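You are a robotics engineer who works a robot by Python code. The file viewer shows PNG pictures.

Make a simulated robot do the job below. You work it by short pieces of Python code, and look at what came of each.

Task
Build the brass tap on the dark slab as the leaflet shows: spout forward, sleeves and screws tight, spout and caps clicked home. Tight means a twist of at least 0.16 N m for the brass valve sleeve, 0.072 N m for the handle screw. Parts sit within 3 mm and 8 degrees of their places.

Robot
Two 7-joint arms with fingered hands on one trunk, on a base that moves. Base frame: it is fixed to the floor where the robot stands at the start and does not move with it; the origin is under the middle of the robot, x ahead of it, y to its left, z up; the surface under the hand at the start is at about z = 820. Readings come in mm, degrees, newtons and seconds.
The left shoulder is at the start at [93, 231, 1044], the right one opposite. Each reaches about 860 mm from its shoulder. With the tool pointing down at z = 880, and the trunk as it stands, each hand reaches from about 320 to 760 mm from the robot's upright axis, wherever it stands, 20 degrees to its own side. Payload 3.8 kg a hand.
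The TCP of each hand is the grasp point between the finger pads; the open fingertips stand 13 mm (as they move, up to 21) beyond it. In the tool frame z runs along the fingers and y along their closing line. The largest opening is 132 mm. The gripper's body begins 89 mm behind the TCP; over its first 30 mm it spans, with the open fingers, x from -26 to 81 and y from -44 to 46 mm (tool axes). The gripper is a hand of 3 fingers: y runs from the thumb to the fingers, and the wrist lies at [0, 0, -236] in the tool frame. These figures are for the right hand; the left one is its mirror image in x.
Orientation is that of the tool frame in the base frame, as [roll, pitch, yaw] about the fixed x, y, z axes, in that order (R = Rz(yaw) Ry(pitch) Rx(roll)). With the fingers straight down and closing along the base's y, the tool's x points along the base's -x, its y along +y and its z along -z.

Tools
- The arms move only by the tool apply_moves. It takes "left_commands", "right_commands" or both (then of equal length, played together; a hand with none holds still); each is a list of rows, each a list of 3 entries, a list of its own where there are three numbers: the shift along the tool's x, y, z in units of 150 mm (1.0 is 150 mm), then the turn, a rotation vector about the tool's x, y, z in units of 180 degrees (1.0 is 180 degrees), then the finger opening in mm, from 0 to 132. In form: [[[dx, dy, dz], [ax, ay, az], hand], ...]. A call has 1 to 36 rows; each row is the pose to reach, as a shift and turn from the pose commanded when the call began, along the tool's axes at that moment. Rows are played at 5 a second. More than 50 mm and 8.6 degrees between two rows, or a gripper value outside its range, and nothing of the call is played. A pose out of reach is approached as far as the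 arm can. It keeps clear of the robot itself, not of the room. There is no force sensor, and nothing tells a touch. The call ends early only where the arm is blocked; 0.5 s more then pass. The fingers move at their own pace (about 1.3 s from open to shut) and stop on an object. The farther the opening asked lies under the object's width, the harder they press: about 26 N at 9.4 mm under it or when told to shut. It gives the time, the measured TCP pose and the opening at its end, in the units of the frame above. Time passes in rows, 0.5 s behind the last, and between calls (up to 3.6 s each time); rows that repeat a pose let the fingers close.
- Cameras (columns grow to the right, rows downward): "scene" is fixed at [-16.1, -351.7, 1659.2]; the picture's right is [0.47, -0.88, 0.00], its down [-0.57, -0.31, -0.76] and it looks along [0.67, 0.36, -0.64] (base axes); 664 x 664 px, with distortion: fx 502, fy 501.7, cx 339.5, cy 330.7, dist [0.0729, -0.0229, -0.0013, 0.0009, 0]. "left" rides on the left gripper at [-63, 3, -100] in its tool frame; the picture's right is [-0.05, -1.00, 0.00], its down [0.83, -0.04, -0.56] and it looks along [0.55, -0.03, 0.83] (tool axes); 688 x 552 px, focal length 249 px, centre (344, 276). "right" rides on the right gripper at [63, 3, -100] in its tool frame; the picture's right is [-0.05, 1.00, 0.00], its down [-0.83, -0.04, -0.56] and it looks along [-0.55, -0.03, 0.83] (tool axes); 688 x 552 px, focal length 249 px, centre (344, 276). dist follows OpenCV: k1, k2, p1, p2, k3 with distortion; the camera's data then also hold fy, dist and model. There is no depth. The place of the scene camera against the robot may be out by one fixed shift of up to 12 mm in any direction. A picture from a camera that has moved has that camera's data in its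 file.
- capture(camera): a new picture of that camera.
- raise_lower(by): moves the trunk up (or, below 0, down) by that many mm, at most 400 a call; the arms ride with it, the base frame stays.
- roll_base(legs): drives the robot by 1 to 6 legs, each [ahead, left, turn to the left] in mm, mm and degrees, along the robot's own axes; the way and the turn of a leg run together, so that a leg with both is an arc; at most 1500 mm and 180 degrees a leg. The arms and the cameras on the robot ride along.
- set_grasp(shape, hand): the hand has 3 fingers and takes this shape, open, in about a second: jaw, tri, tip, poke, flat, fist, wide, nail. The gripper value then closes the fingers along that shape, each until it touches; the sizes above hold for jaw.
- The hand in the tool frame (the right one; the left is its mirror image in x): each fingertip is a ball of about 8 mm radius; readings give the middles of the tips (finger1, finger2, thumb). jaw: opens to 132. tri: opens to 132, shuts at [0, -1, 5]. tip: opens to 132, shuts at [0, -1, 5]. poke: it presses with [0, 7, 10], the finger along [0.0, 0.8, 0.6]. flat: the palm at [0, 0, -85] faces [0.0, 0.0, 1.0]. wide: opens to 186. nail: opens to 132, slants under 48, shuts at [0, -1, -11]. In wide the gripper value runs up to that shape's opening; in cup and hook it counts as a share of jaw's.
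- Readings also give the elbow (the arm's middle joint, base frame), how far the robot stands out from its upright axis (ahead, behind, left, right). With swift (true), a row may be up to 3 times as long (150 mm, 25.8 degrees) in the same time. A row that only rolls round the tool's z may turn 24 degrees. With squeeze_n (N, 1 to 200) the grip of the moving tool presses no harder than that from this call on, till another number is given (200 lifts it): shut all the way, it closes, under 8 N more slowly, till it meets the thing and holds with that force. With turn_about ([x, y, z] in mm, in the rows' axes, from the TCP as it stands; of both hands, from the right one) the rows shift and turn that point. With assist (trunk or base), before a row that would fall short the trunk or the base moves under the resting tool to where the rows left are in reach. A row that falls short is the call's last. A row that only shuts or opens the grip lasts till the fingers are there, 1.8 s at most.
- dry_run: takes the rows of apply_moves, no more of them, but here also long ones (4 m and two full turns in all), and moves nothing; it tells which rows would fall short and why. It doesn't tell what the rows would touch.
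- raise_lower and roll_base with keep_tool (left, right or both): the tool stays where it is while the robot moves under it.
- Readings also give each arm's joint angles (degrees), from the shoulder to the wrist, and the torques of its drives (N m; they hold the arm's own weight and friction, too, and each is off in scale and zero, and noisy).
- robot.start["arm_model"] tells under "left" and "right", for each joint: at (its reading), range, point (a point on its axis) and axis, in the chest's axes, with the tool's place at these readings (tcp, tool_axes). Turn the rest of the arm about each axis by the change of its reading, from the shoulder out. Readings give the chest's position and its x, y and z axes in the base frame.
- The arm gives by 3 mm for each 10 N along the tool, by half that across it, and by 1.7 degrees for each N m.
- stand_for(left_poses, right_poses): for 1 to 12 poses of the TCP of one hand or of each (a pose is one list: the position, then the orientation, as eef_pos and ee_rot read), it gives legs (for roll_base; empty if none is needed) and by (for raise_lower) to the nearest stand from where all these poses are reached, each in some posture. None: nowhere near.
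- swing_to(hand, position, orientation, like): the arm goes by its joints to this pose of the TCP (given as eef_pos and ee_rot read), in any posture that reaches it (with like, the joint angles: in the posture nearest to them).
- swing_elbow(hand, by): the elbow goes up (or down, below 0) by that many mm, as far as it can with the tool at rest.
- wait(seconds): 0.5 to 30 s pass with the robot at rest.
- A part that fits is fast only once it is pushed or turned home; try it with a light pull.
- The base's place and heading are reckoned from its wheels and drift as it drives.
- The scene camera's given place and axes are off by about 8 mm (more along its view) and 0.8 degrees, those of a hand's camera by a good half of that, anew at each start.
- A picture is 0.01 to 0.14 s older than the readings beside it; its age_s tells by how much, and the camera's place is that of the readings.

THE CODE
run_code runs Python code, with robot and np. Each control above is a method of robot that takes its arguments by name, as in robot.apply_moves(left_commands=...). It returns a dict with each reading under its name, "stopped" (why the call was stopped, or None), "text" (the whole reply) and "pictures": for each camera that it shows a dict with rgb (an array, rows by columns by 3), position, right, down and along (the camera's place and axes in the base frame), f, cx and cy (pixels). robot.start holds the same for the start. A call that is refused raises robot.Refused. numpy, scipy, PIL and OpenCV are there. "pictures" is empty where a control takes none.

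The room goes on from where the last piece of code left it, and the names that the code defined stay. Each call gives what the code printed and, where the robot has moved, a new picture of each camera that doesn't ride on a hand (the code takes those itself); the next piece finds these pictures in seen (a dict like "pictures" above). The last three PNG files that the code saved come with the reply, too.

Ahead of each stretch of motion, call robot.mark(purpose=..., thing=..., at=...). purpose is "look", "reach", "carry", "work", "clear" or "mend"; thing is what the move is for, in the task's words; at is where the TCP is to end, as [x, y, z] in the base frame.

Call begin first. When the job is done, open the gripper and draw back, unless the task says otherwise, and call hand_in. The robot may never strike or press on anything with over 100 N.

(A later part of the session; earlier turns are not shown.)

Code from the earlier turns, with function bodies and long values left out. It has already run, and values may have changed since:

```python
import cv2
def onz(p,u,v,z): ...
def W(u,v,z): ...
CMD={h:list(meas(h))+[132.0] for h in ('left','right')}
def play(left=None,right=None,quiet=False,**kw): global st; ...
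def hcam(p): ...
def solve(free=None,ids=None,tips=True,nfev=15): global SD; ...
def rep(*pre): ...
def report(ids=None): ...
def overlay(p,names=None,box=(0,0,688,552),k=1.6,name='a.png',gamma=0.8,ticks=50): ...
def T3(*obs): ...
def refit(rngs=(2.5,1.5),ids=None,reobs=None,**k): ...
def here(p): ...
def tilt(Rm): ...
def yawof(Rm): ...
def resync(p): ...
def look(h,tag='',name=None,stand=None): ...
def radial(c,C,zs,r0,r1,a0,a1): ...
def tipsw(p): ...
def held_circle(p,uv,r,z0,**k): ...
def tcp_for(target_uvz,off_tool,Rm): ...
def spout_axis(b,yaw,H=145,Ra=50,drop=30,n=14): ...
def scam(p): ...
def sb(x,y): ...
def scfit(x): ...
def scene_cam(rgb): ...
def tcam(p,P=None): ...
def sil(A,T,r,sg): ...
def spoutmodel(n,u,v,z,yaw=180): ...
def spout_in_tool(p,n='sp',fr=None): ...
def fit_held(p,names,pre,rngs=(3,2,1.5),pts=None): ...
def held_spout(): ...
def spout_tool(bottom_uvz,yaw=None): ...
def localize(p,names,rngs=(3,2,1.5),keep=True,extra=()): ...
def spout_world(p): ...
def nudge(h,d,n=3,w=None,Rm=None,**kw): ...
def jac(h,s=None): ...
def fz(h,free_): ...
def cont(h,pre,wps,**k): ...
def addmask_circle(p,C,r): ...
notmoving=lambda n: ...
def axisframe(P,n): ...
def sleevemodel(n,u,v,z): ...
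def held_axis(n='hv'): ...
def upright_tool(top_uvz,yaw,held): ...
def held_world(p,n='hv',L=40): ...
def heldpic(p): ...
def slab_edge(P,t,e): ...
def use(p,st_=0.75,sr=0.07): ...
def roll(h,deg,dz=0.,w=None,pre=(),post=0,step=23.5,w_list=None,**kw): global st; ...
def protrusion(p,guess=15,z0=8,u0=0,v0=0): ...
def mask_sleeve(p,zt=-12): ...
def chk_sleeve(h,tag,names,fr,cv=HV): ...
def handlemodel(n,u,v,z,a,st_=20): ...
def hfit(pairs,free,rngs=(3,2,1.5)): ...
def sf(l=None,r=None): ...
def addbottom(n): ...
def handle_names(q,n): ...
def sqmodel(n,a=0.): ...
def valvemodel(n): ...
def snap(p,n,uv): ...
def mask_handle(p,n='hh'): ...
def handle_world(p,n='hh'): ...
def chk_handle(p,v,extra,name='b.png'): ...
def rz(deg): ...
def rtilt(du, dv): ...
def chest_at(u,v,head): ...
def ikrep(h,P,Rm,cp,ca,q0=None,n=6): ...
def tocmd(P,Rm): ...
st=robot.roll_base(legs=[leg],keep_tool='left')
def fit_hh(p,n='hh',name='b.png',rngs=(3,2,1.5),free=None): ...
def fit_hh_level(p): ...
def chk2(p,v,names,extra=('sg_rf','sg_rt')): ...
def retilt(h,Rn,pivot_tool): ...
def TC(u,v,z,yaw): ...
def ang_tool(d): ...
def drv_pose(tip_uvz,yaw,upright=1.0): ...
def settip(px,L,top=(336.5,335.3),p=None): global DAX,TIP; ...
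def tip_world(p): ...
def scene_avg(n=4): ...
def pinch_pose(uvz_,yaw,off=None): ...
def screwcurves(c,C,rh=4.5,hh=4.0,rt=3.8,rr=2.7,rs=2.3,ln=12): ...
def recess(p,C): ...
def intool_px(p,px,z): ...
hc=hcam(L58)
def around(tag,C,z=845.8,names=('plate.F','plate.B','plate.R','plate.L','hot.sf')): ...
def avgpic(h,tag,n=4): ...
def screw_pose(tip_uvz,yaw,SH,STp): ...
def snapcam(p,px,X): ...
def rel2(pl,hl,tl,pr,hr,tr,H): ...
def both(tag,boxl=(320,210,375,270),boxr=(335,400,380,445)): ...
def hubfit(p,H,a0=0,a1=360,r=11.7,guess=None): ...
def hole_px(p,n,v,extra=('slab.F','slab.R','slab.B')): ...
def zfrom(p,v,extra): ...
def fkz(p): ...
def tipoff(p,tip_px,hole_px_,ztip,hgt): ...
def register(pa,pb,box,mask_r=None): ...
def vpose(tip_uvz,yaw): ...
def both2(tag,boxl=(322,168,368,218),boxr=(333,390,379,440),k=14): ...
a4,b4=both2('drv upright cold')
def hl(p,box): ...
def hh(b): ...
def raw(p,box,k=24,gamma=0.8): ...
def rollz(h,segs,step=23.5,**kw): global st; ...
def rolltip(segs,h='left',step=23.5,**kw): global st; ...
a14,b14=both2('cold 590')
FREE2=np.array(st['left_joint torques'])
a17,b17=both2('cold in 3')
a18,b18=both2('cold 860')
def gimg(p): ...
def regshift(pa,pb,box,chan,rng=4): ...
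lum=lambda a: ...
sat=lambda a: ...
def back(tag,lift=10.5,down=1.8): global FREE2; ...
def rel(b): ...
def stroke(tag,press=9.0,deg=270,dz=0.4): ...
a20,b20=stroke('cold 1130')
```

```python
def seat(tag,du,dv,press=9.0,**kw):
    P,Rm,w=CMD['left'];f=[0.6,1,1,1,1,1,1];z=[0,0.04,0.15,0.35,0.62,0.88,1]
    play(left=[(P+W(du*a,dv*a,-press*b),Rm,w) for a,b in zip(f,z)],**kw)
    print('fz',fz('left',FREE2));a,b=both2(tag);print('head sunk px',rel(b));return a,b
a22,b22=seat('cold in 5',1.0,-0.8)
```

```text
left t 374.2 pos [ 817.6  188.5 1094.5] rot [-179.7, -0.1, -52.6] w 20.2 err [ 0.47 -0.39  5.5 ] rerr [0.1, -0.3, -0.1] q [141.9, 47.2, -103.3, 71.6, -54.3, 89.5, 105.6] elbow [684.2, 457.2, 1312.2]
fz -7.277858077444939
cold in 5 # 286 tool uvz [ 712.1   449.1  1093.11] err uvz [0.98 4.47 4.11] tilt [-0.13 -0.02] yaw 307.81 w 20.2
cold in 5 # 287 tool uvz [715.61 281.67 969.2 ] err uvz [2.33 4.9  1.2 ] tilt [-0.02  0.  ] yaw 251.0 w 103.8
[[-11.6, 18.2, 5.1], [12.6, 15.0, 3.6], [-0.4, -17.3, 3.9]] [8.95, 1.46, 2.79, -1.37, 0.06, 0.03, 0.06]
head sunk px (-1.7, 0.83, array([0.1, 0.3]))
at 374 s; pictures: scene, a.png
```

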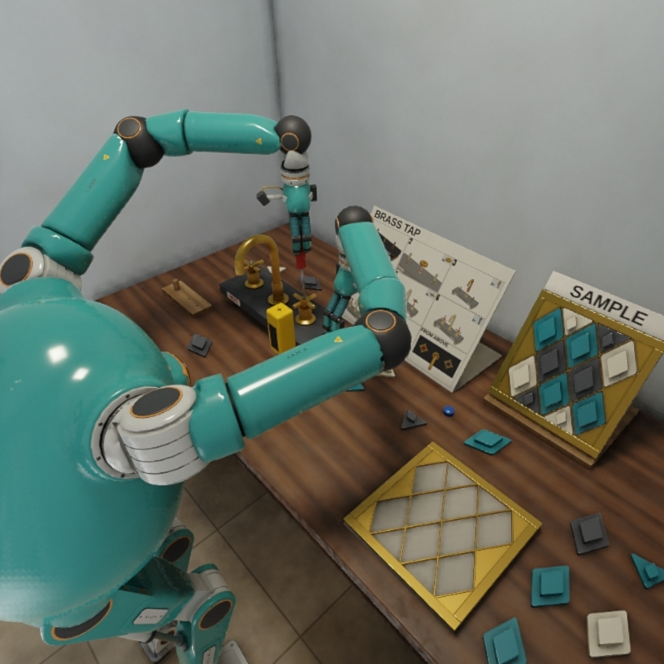

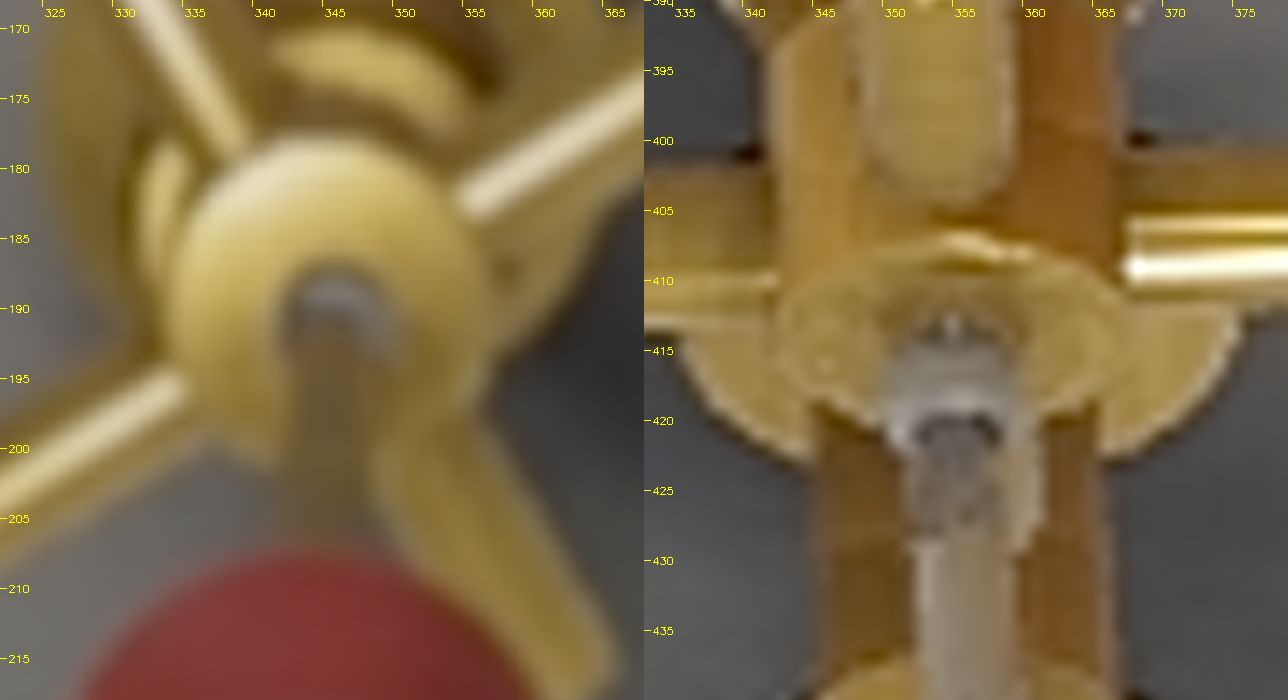

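```python
def xang(a):
    im=gimg(a)[305:360,312:368];g=im[...,1]-0.55*im[...,0];g=np.clip((g-np.median(g))/(g.max()-np.median(g))-0.3,0,None)
    ys,xs=np.mgrid[305:360,312:368];m=(g>0)
    n,lab=cv2.connectedComponents(m.astype(np.uint8));k=max(range(1,n),key=lambda i:g[lab==i].sum()*np.exp(-np.hypot(xs[lab==i].mean()-341,ys[lab==i].mean()-331)/6));g=g*(lab==k)
    cx,cy=(g*xs).sum()/g.sum(),(g*ys).sum()/g.sum()
    pts=np.array([onz(hc,x,y,-45.)[:2] for x,y in zip(xs[g>0],ys[g>0])]);w_=g[g>0];c=(pts*w_[:,None]).sum(0)/w_.sum();z=(pts[:,0]-c[0])+1j*(pts[:,1]-c[1])
    return round(float(np.degrees(np.angle((w_*z**4/np.maximum(abs(z),1)**2).sum()))/4),1),(round(cx,1),round(cy,1))
print([xang(a) for a in (a14,a17,a18,a20,a22)])
def turn(tag,deg=270,dz=0.4,**kw):
    rollz('left',[(deg,dz,0)],**kw)
    print('fz',fz('left',FREE2));a,b=both2(tag);print('head sunk px',rel(b),'cross',xang(a));return a,b
a23,b23=turn('cold 1400')
```

```text
[(-41.9, (339.5, 331.0)), (-42.0, (338.9, 330.7)), (-42.1, (341.3, 330.9)), (-42.8, (341.5, 331.1)), (-43.2, (339.9, 330.5))]
left t 377.3 pos [ 817.5  189.5 1095.1] rot [179.3, -0.1, 37.5] w 20.2 err [0.37 0.61 6.5 ] rerr [-0.49, -0.51, 0.0] q [124.6, 46.9, -71.9, 72.3, -74.8, 104.2, -156.8] elbow [716.1, 461.3, 1245.6]
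   torques [9.81, 1.74, 3.52, -0.76, -0.06, 0.11, 0.01] tips [[-11.6, 18.2, 5.1], [12.6, 15.0, 3.6], [-0.4, -17.3, 3.9]]
fz -5.254193681174825
cold 1400 # 288 tool uvz [ 712.91  449.11 1092.88] err uvz [1.79 4.48 4.28] tilt [-0.49  0.31] yaw 37.93 w 20.2
cold 1400 # 289 tool uvz [715.69 281.8  969.6 ] err uvz [2.41 5.02 1.6 ] tilt [-0.03  0.  ] yaw 251.01 w 103.8
[[-11.6, 18.2, 5.1], [12.6, 15.0, 3.6], [-0.4, -17.3, 3.9]] [9.81, 1.74, 3.52, -0.76, -0.06, 0.11, 0.01]
head sunk px (-2.0, 0.87, array([ 0.1, -0.2])) cross (-42.0, (340.9, 330.8))
at 377 s; pictures: scene, a.png
```

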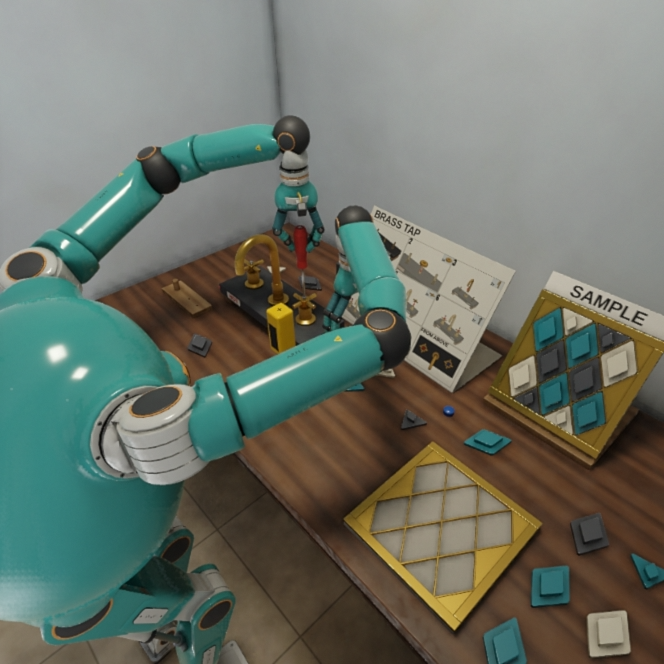

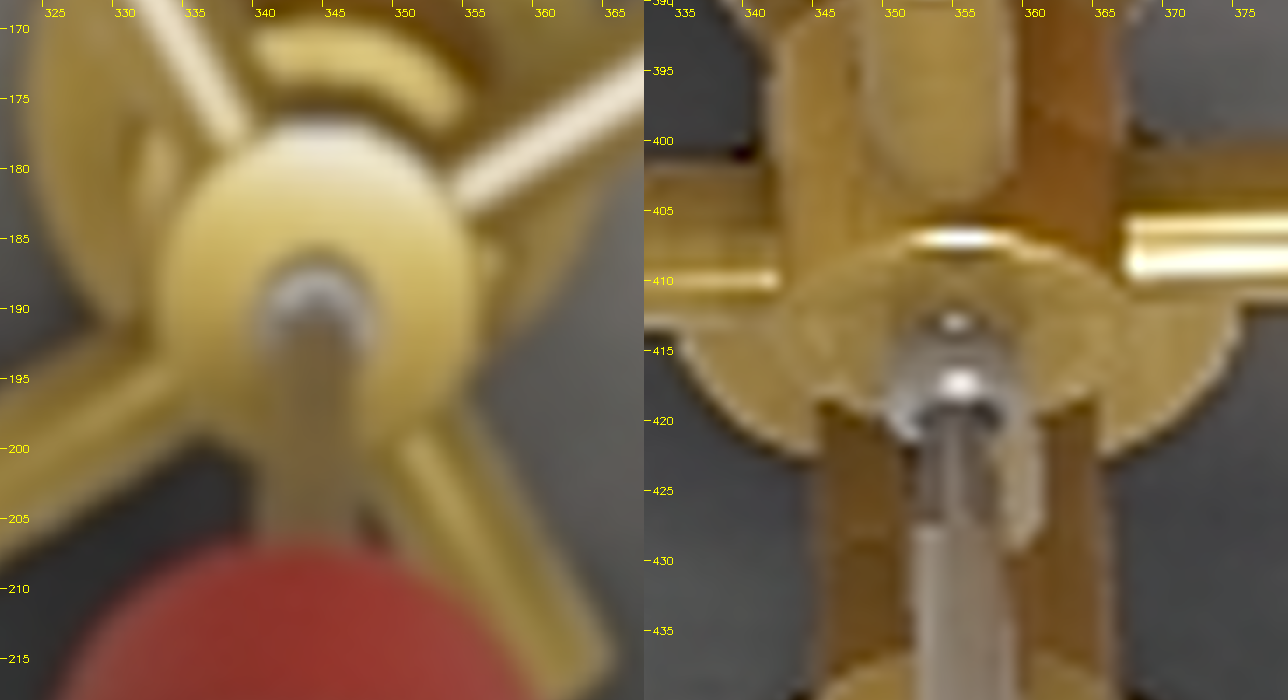

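```python
a24,b24=back('cold back 5',10.8,1.5)
```

```text
left t 381.0 pos [ 816.8  188.6 1098. ] rot [180.0, 0.2, -52.4] w 19.8 err [-0.33 -0.29  0.1 ] rerr [0.16, 0.12, 0.1] q [141.3, 46.9, -102.6, 70.6, -54.4, 90.5, 105.5] elbow [683.0, 456.8, 1315.5]
   torques [11.93, 2.17, 4.57, -2.98, -0.05, -0.02, -0.01] tips [[-12.0, 18.6, 5.3], [12.6, 15.0, 3.6], [-0.4, -17.3, 3.9]]
cold back 5 # 290 tool uvz [ 713.18  450.   1097.78] err uvz [ 2.06  5.37 -0.12] tilt [ 0.03 -0.16] yaw 308.05 w 19.8
cold back 5 # 291 tool uvz [716.82 280.94 968.55] err uvz [3.53 4.17 0.55] tilt [0.01 0.05] yaw 250.94 w 103.8
[[-12.0, 18.6, 5.3], [12.6, 15.0, 3.6], [-0.4, -17.3, 3.9]] [11.93, 2.17, 4.57, -2.98, -0.05, -0.02, -0.01]
at 381 s; pictures: scene, a.png
```

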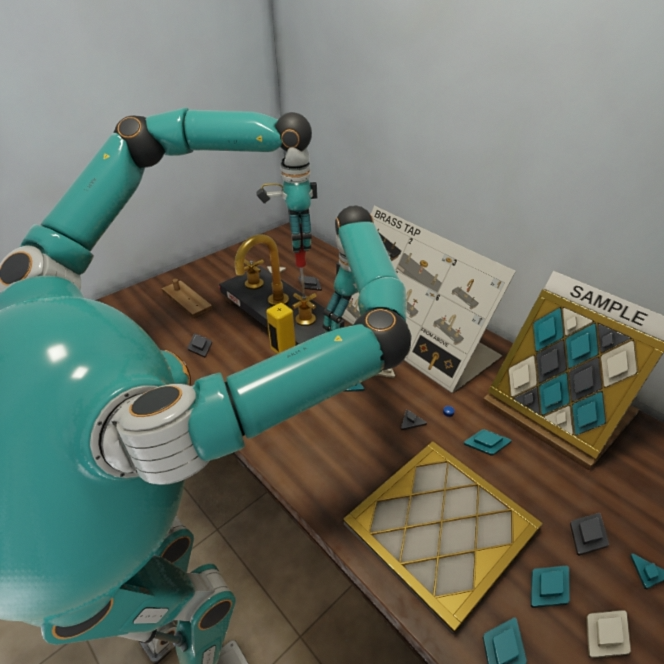

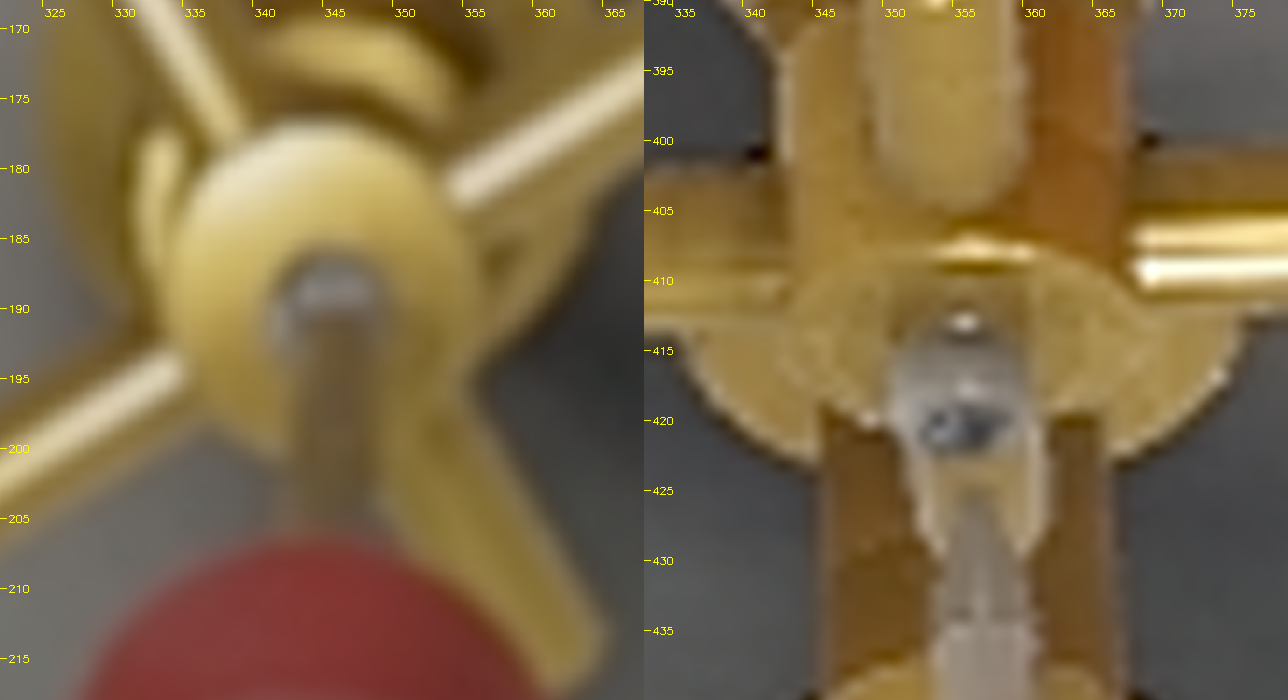

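```python
def stroke(tag,press=9.3,deg=270,dz=0.4,**kw):
    rollz('left',[(0,press,5),(deg,dz,0)],**kw)
    print('fz',fz('left',FREE2));a,b=both2(tag);print('head sunk px',rel(b),'cross',xang(a));return a,b
a25,b25=stroke('cold 1670')
```

```text
left t 385.0 pos [ 817.1  187.9 1093.1] rot [179.4, -0.1, 37.7] w 20.1 err [-0.03 -0.99  4.9 ] rerr [-0.41, -0.45, 0.2] q [124.4, 46.7, -71.4, 72.4, -75.2, 104.5, -156.3] elbow [720.3, 460.4, 1244.2]
   torques [9.24, 2.11, 3.26, -0.79, -0.04, 0.23, 0.03] tips [[-12.0, 18.6, 5.3], [12.6, 15.0, 3.6], [-0.2, -16.9, 3.3]]
fz -5.267930196730669
cold 1670 # 292 tool uvz [ 710.77  448.15 1093.17] err uvz [-0.34  3.53  4.97] tilt [-0.54  0.14] yaw 38.24 w 20.1
cold 1670 # 293 tool uvz [714.66 281.33 969.79] err uvz [1.37 4.55 1.79] tilt [-0.    0.01] yaw 250.99 w 103.8
[[-12.0, 18.6, 5.3], [12.6, 15.0, 3.6], [-0.2, -16.9, 3.3]] [9.24, 2.11, 3.26, -0.79, -0.04, 0.23, 0.03]
head sunk px (-2.6, 0.82, array([ 0. , -0.3])) cross (-41.7, (339.9, 330.2))
at 385 s; pictures: scene, a.png
```

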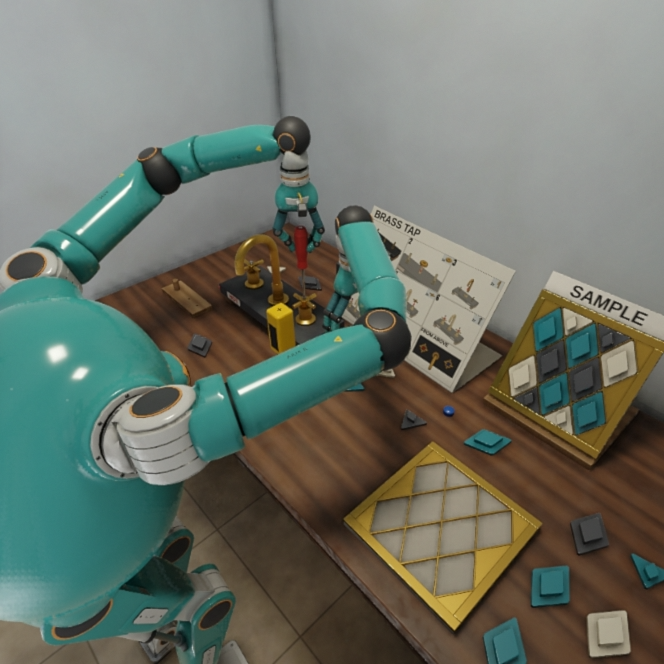

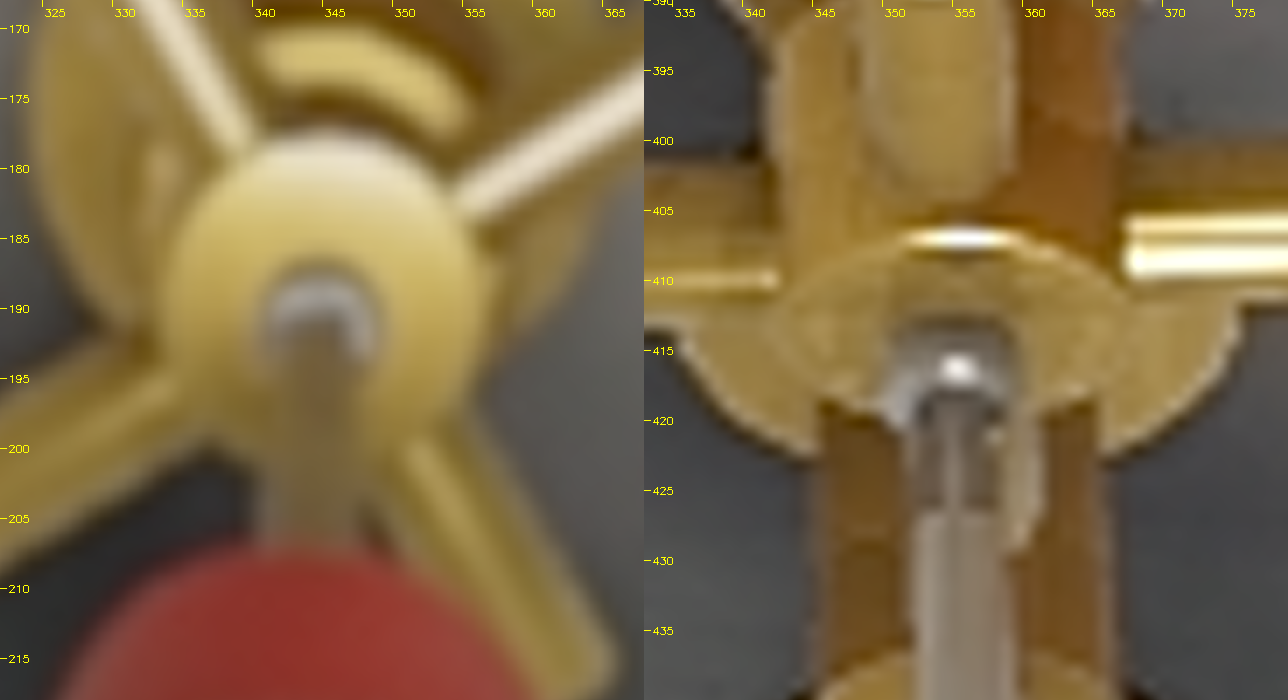

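```python
a26,b26=back('cold back 6',10.8,1.5)
```

```text
left t 388.7 pos [ 817.8  189.1 1099.2] rot [180.0, -0.4, -52.4] w 19.9 err [0.67 0.21 1.7 ] rerr [-0.32, -0.24, 0.1] q [142.5, 47.4, -103.5, 71.5, -53.9, 89.8, 105.6] elbow [681.0, 457.9, 1317.7]
   torques [11.79, 2.86, 4.55, -3.1, -0.01, 0.07, -0.03] tips [[-12.0, 18.6, 5.3], [12.6, 15.0, 3.6], [-0.2, -16.9, 3.3]]
cold back 6 # 294 tool uvz [ 711.71  450.39 1097.85] err uvz [0.59 5.76 0.35] tilt [-0.41  0.11] yaw 308.14 w 19.9
cold back 6 # 295 tool uvz [714.99 281.54 969.78] err uvz [1.71 4.77 1.78] tilt [0.01 0.01] yaw 250.98 w 103.8
[[-12.0, 18.6, 5.3], [12.6, 15.0, 3.6], [-0.2, -16.9, 3.3]] [11.79, 2.86, 4.55, -3.1, -0.01, 0.07, -0.03]
at 389 s; pictures: scene, a.png
```

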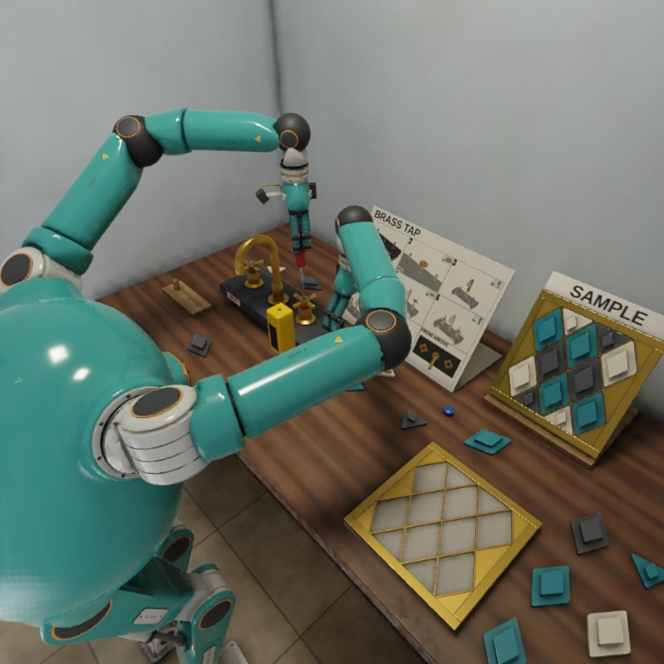

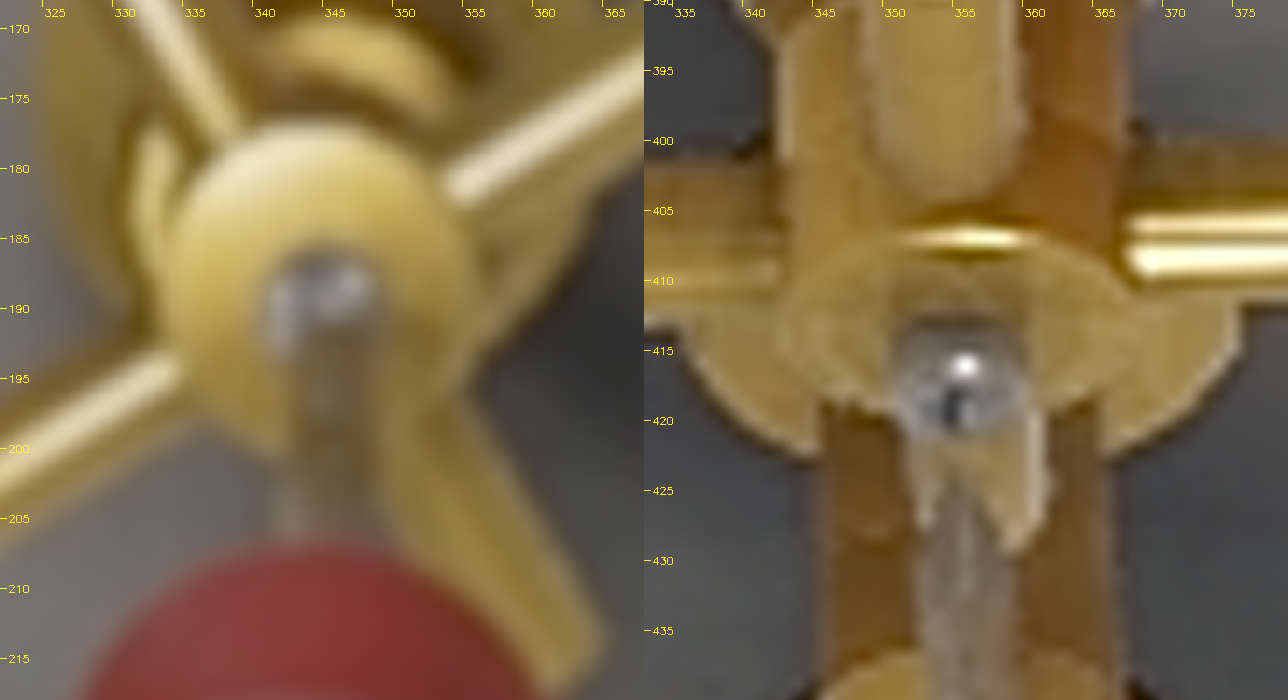

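```python
a27,b27=stroke('cold 1940',squeeze_n=16)
```

```text
left t 392.6 pos [ 817.2  188.  1092.7] rot [179.6, 0.1, 37.6] w 19.8 err [ 0.07 -0.89  4.9 ] rerr [-0.38, -0.16, 0.1] q [124.4, 46.8, -71.4, 72.1, -74.9, 104.6, -156.5] elbow [717.4, 457.9, 1246.4]
   torques [10.41, 2.09, 3.52, -1.16, -0.01, 0.17, -0.01] tips [[-12.0, 18.6, 5.3], [12.6, 15.0, 3.6], [-0.5, -17.6, 4.2]]
fz -3.469305452314465
cold 1940 # 296 tool uvz [ 711.31  448.91 1091.47] err uvz [0.19 4.28 3.67] tilt [-0.11  0.3 ] yaw 38.29 w 19.8
cold 1940 # 297 tool uvz [714.85 281.3  969.69] err uvz [1.57 4.53 1.69] tilt [0.01 0.01] yaw 250.99 w 103.8
[[-12.0, 18.6, 5.3], [12.6, 15.0, 3.6], [-0.5, -17.6, 4.2]] [10.41, 2.09, 3.52, -1.16, -0.01, 0.17, -0.01]
head sunk px (-3.0, 0.78, array([0.3, 0. ])) cross (-42.2, (341.7, 329.7))
at 393 s; pictures: scene, a.png
```

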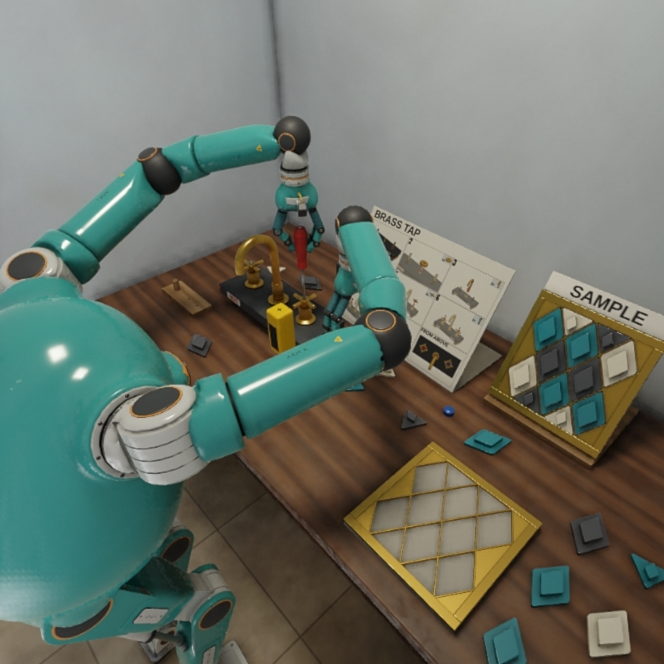

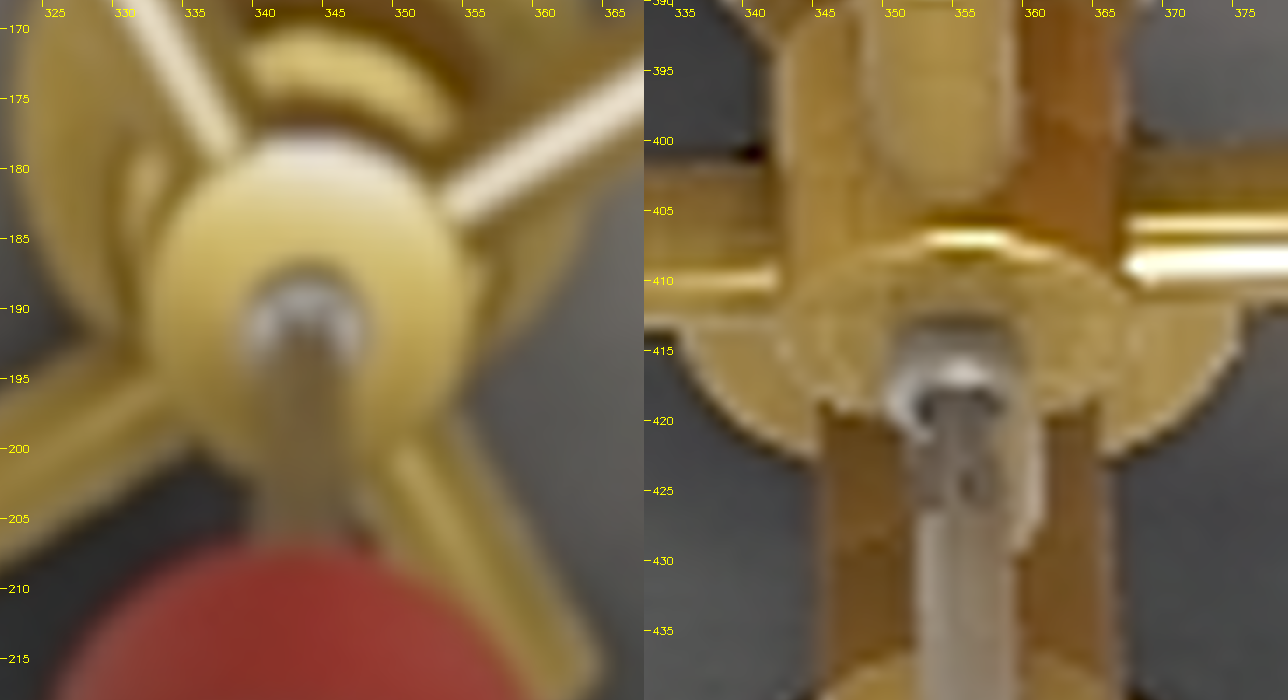

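```python
a28,b28=back('cold back 7',10.4,1.5)
```

```text
left t 396.3 pos [ 816.7  190.  1096.2] rot [179.9, 0.0, -52.6] w 19.3 err [-0.43  1.11 -0.5 ] rerr [-0.06, 0.08, -0.1] q [141.9, 47.1, -103.4, 71.4, -54.0, 89.8, 105.4] elbow [683.6, 455.7, 1313.9]
   torques [12.41, 2.64, 4.44, -3.0, -0.01, 0.12, -0.02] tips [[-12.0, 18.6, 5.3], [12.6, 15.0, 3.6], [-0.5, -17.6, 4.2]]
cold back 7 # 298 tool uvz [ 712.21  448.84 1095.28] err uvz [ 1.09  4.21 -1.42] tilt [ 0.09 -0.07] yaw 307.97 w 19.3
cold back 7 # 299 tool uvz [715.97 280.66 968.57] err uvz [2.69 3.89 0.57] tilt [ 0.03 -0.07] yaw 250.96 w 103.8
[[-12.0, 18.6, 5.3], [12.6, 15.0, 3.6], [-0.5, -17.6, 4.2]] [12.41, 2.64, 4.44, -3.0, -0.01, 0.12, -0.02]
at 396 s; pictures: scene, a.png
```

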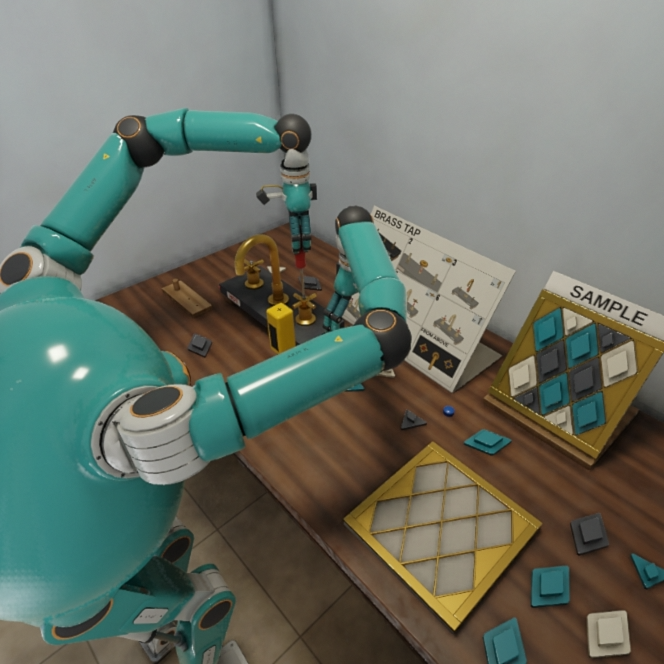

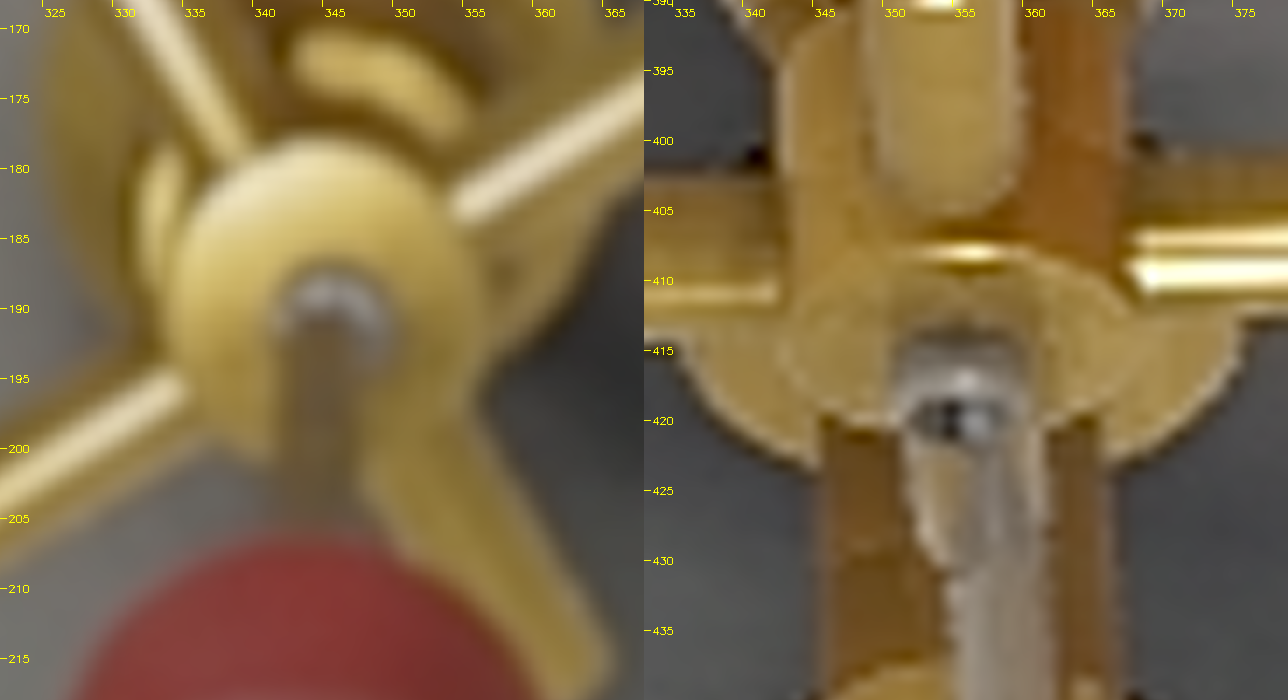

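```python
def seat(tag,du,dv,press=9.0,**kw):
    P,Rm,w=CMD['left'];f=[0.5,1,1,1,1,1,1,1];z=[0,0,0.02,0.12,0.33,0.6,0.87,1]
    play(left=[(P+W(du*a,dv*a,-press*b),Rm,w) for a,b in zip(f,z)],**kw)
    print('fz',fz('left',FREE2));a,b=both2(tag);print('head sunk px',rel(b),xang(a));return a,b
a29,b29=seat('cold in 8',1.5,0.4,9.5)
```

```text
left t 398.2 pos [ 819.2  187.3 1091.8] rot [-180.0, -0.3, -52.5] w 19.4 err [ 0.52 -1.48  4.6 ] rerr [-0.24, -0.18, 0.0] q [141.4, 47.1, -103.3, 71.3, -54.3, 89.3, 105.4] elbow [683.6, 456.3, 1314.2]
fz -7.005432032411909
cold in 8 # 300 tool uvz [ 713.47  450.06 1091.13] err uvz [0.85 5.03 3.93] tilt [-0.11  0.05] yaw 308.03 w 19.4
cold in 8 # 301 tool uvz [715.55 280.61 968.89] err uvz [2.27 3.84 0.89] tilt [-0.01 -0.08] yaw 250.95 w 103.8
[[-12.0, 18.6, 5.3], [12.6, 15.0, 3.6], [-0.5, -17.6, 4.2]] [9.02, 0.86, 2.77, -2.06, 0.02, 0.05, 0.0]
head sunk px (-1.3, 0.65, array([0.2, 0.2])) (-42.7, (341.4, 330.9))
at 398 s; pictures: scene, a.png
```

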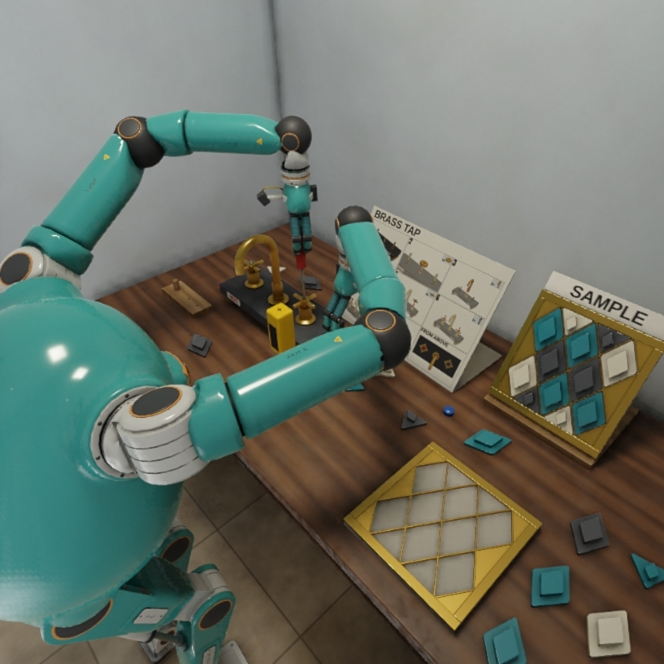

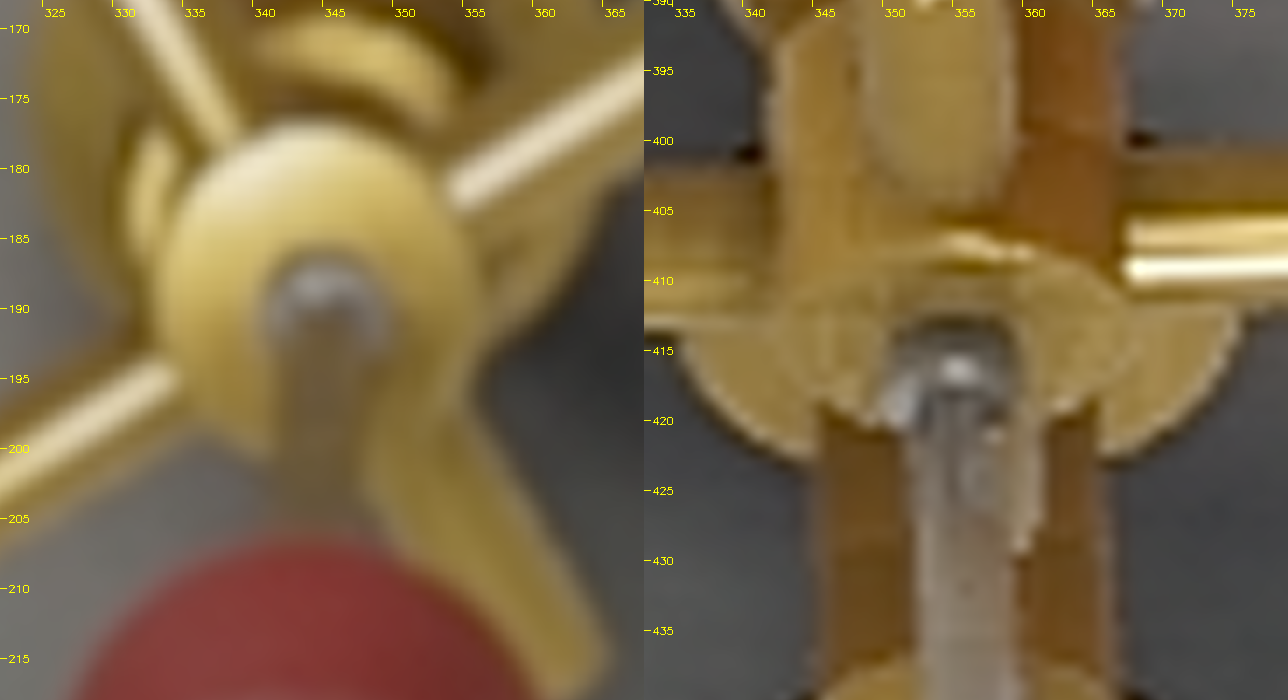

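```python
for k in range(2):
    a30,b30=turn('cold 8.%d'%k,135,0.2)
    if abs(xang(a30)[0]+42.3)>2.5 or st['left_joint torques'][6]<-0.08: print('resistance');break
```

```text
left t 400.0 pos [ 818.8  188.7 1092.7] rot [-179.8, 0.4, 172.8] w 19.7 err [ 0.12 -0.08  5.7 ] rerr [-0.25, -0.37, 0.3] q [130.8, 47.7, -84.1, 71.6, -67.3, 98.0, -24.1] elbow [704.8, 459.5, 1269.3]
   torques [9.21, 1.11, 3.33, -1.28, -0.07, 0.14, 0.0] tips [[-12.0, 18.6, 5.3], [12.6, 15.0, 3.6], [-0.5, -17.6, 4.2]]
fz -6.4587679448807345
cold 8.0 # 302 tool uvz [ 713.28  449.28 1091.65] err uvz [0.66 4.25 4.65] tilt [-0.46  0.09] yaw 173.29 w 19.7
cold 8.0 # 303 tool uvz [715.38 282.32 968.24] err uvz [2.1  5.54 0.24] tilt [-0.11 -0.03] yaw 250.97 w 103.8
[[-12.0, 18.6, 5.3], [12.6, 15.0, 3.6], [-0.5, -17.6, 4.2]] [9.21, 1.11, 3.33, -1.28, -0.07, 0.14, 0.0]
head sunk px (-3.0, 0.83, array([-0.1, -0.3])) cross (-43.1, (340.9, 330.0))
left t 401.9 pos [ 818.9  187.7 1092.7] rot [179.9, 0.1, 37.5] w 19.3 err [ 0.22 -1.08  5.9 ] rerr [-0.14, 0.02, 0.0] q [124.1, 46.2, -71.6, 71.3, -75.3, 104.6, -157.2] elbow [720.1, 458.0, 1246.2]
   torques [9.22, 1.54, 2.76, -0.1, -0.02, 0.16, 0.0] tips [[-12.0, 18.6, 5.3], [12.6, 15.0, 3.6], [0.1, -17.0, 3.7]]
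fz -6.829603782849557
cold 8.1 # 304 tool uvz [ 713.02  448.51 1090.94] err uvz [0.4  3.48 4.14] tilt [-0.18  0.17] yaw 38.03 w 19.3
cold 8.1 # 305 tool uvz [715.39 282.09 968.34] err uvz [2.11 5.32 0.34] tilt [-0.12 -0.03] yaw 250.95 w 103.8
[[-12.0, 18.6, 5.3], [12.6, 15.0, 3.6], [0.1, -17.0, 3.7]] [9.22, 1.54, 2.76, -0.1, -0.02, 0.16, 0.0]
head sunk px (-3.2, 0.72, array([ 0. , -0.2])) cross (-42.8, (340.0, 330.7))
at 402 s; pictures: scene, a.png
```

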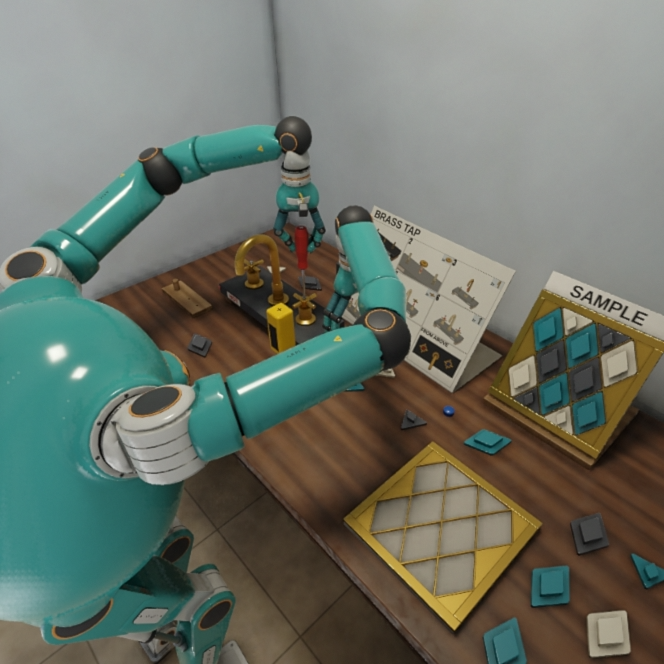

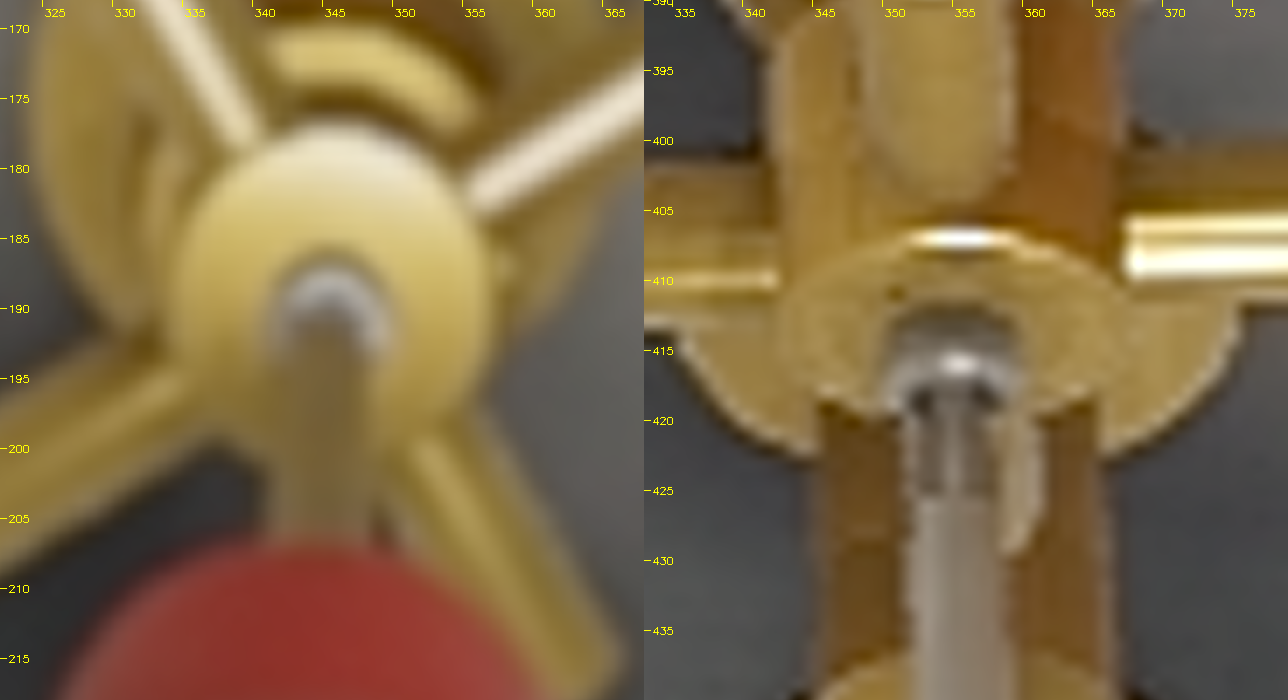

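```python
a31,b31=back('cold back 8',11,1.3)
```

```text
left t 405.4 pos [ 818.   188.8 1096.3] rot [179.8, 0.0, -52.3] w 19.4 err [-0.68  0.02 -0.2 ] rerr [-0.12, 0.16, 0.2] q [141.1, 47.0, -103.1, 71.1, -54.2, 89.6, 105.5] elbow [683.7, 454.8, 1316.4]
   torques [12.02, 2.79, 4.57, -3.38, 0.07, 0.08, -0.02] tips [[-12.0, 18.6, 5.3], [12.6, 15.0, 3.6], [0.1, -17.0, 3.7]]
cold back 8 # 306 tool uvz [ 711.99  450.09 1095.16] err uvz [-0.63  5.07 -1.34] tilt [0.1  0.09] yaw 308.12 w 19.4
cold back 8 # 307 tool uvz [715.9  281.69 968.41] err uvz [2.62 4.92 0.41] tilt [ 0.06 -0.01] yaw 250.9 w 103.8
[[-12.0, 18.6, 5.3], [12.6, 15.0, 3.6], [0.1, -17.0, 3.7]] [12.02, 2.79, 4.57, -3.38, 0.07, 0.08, -0.02]
at 405 s; pictures: scene, a.png
```

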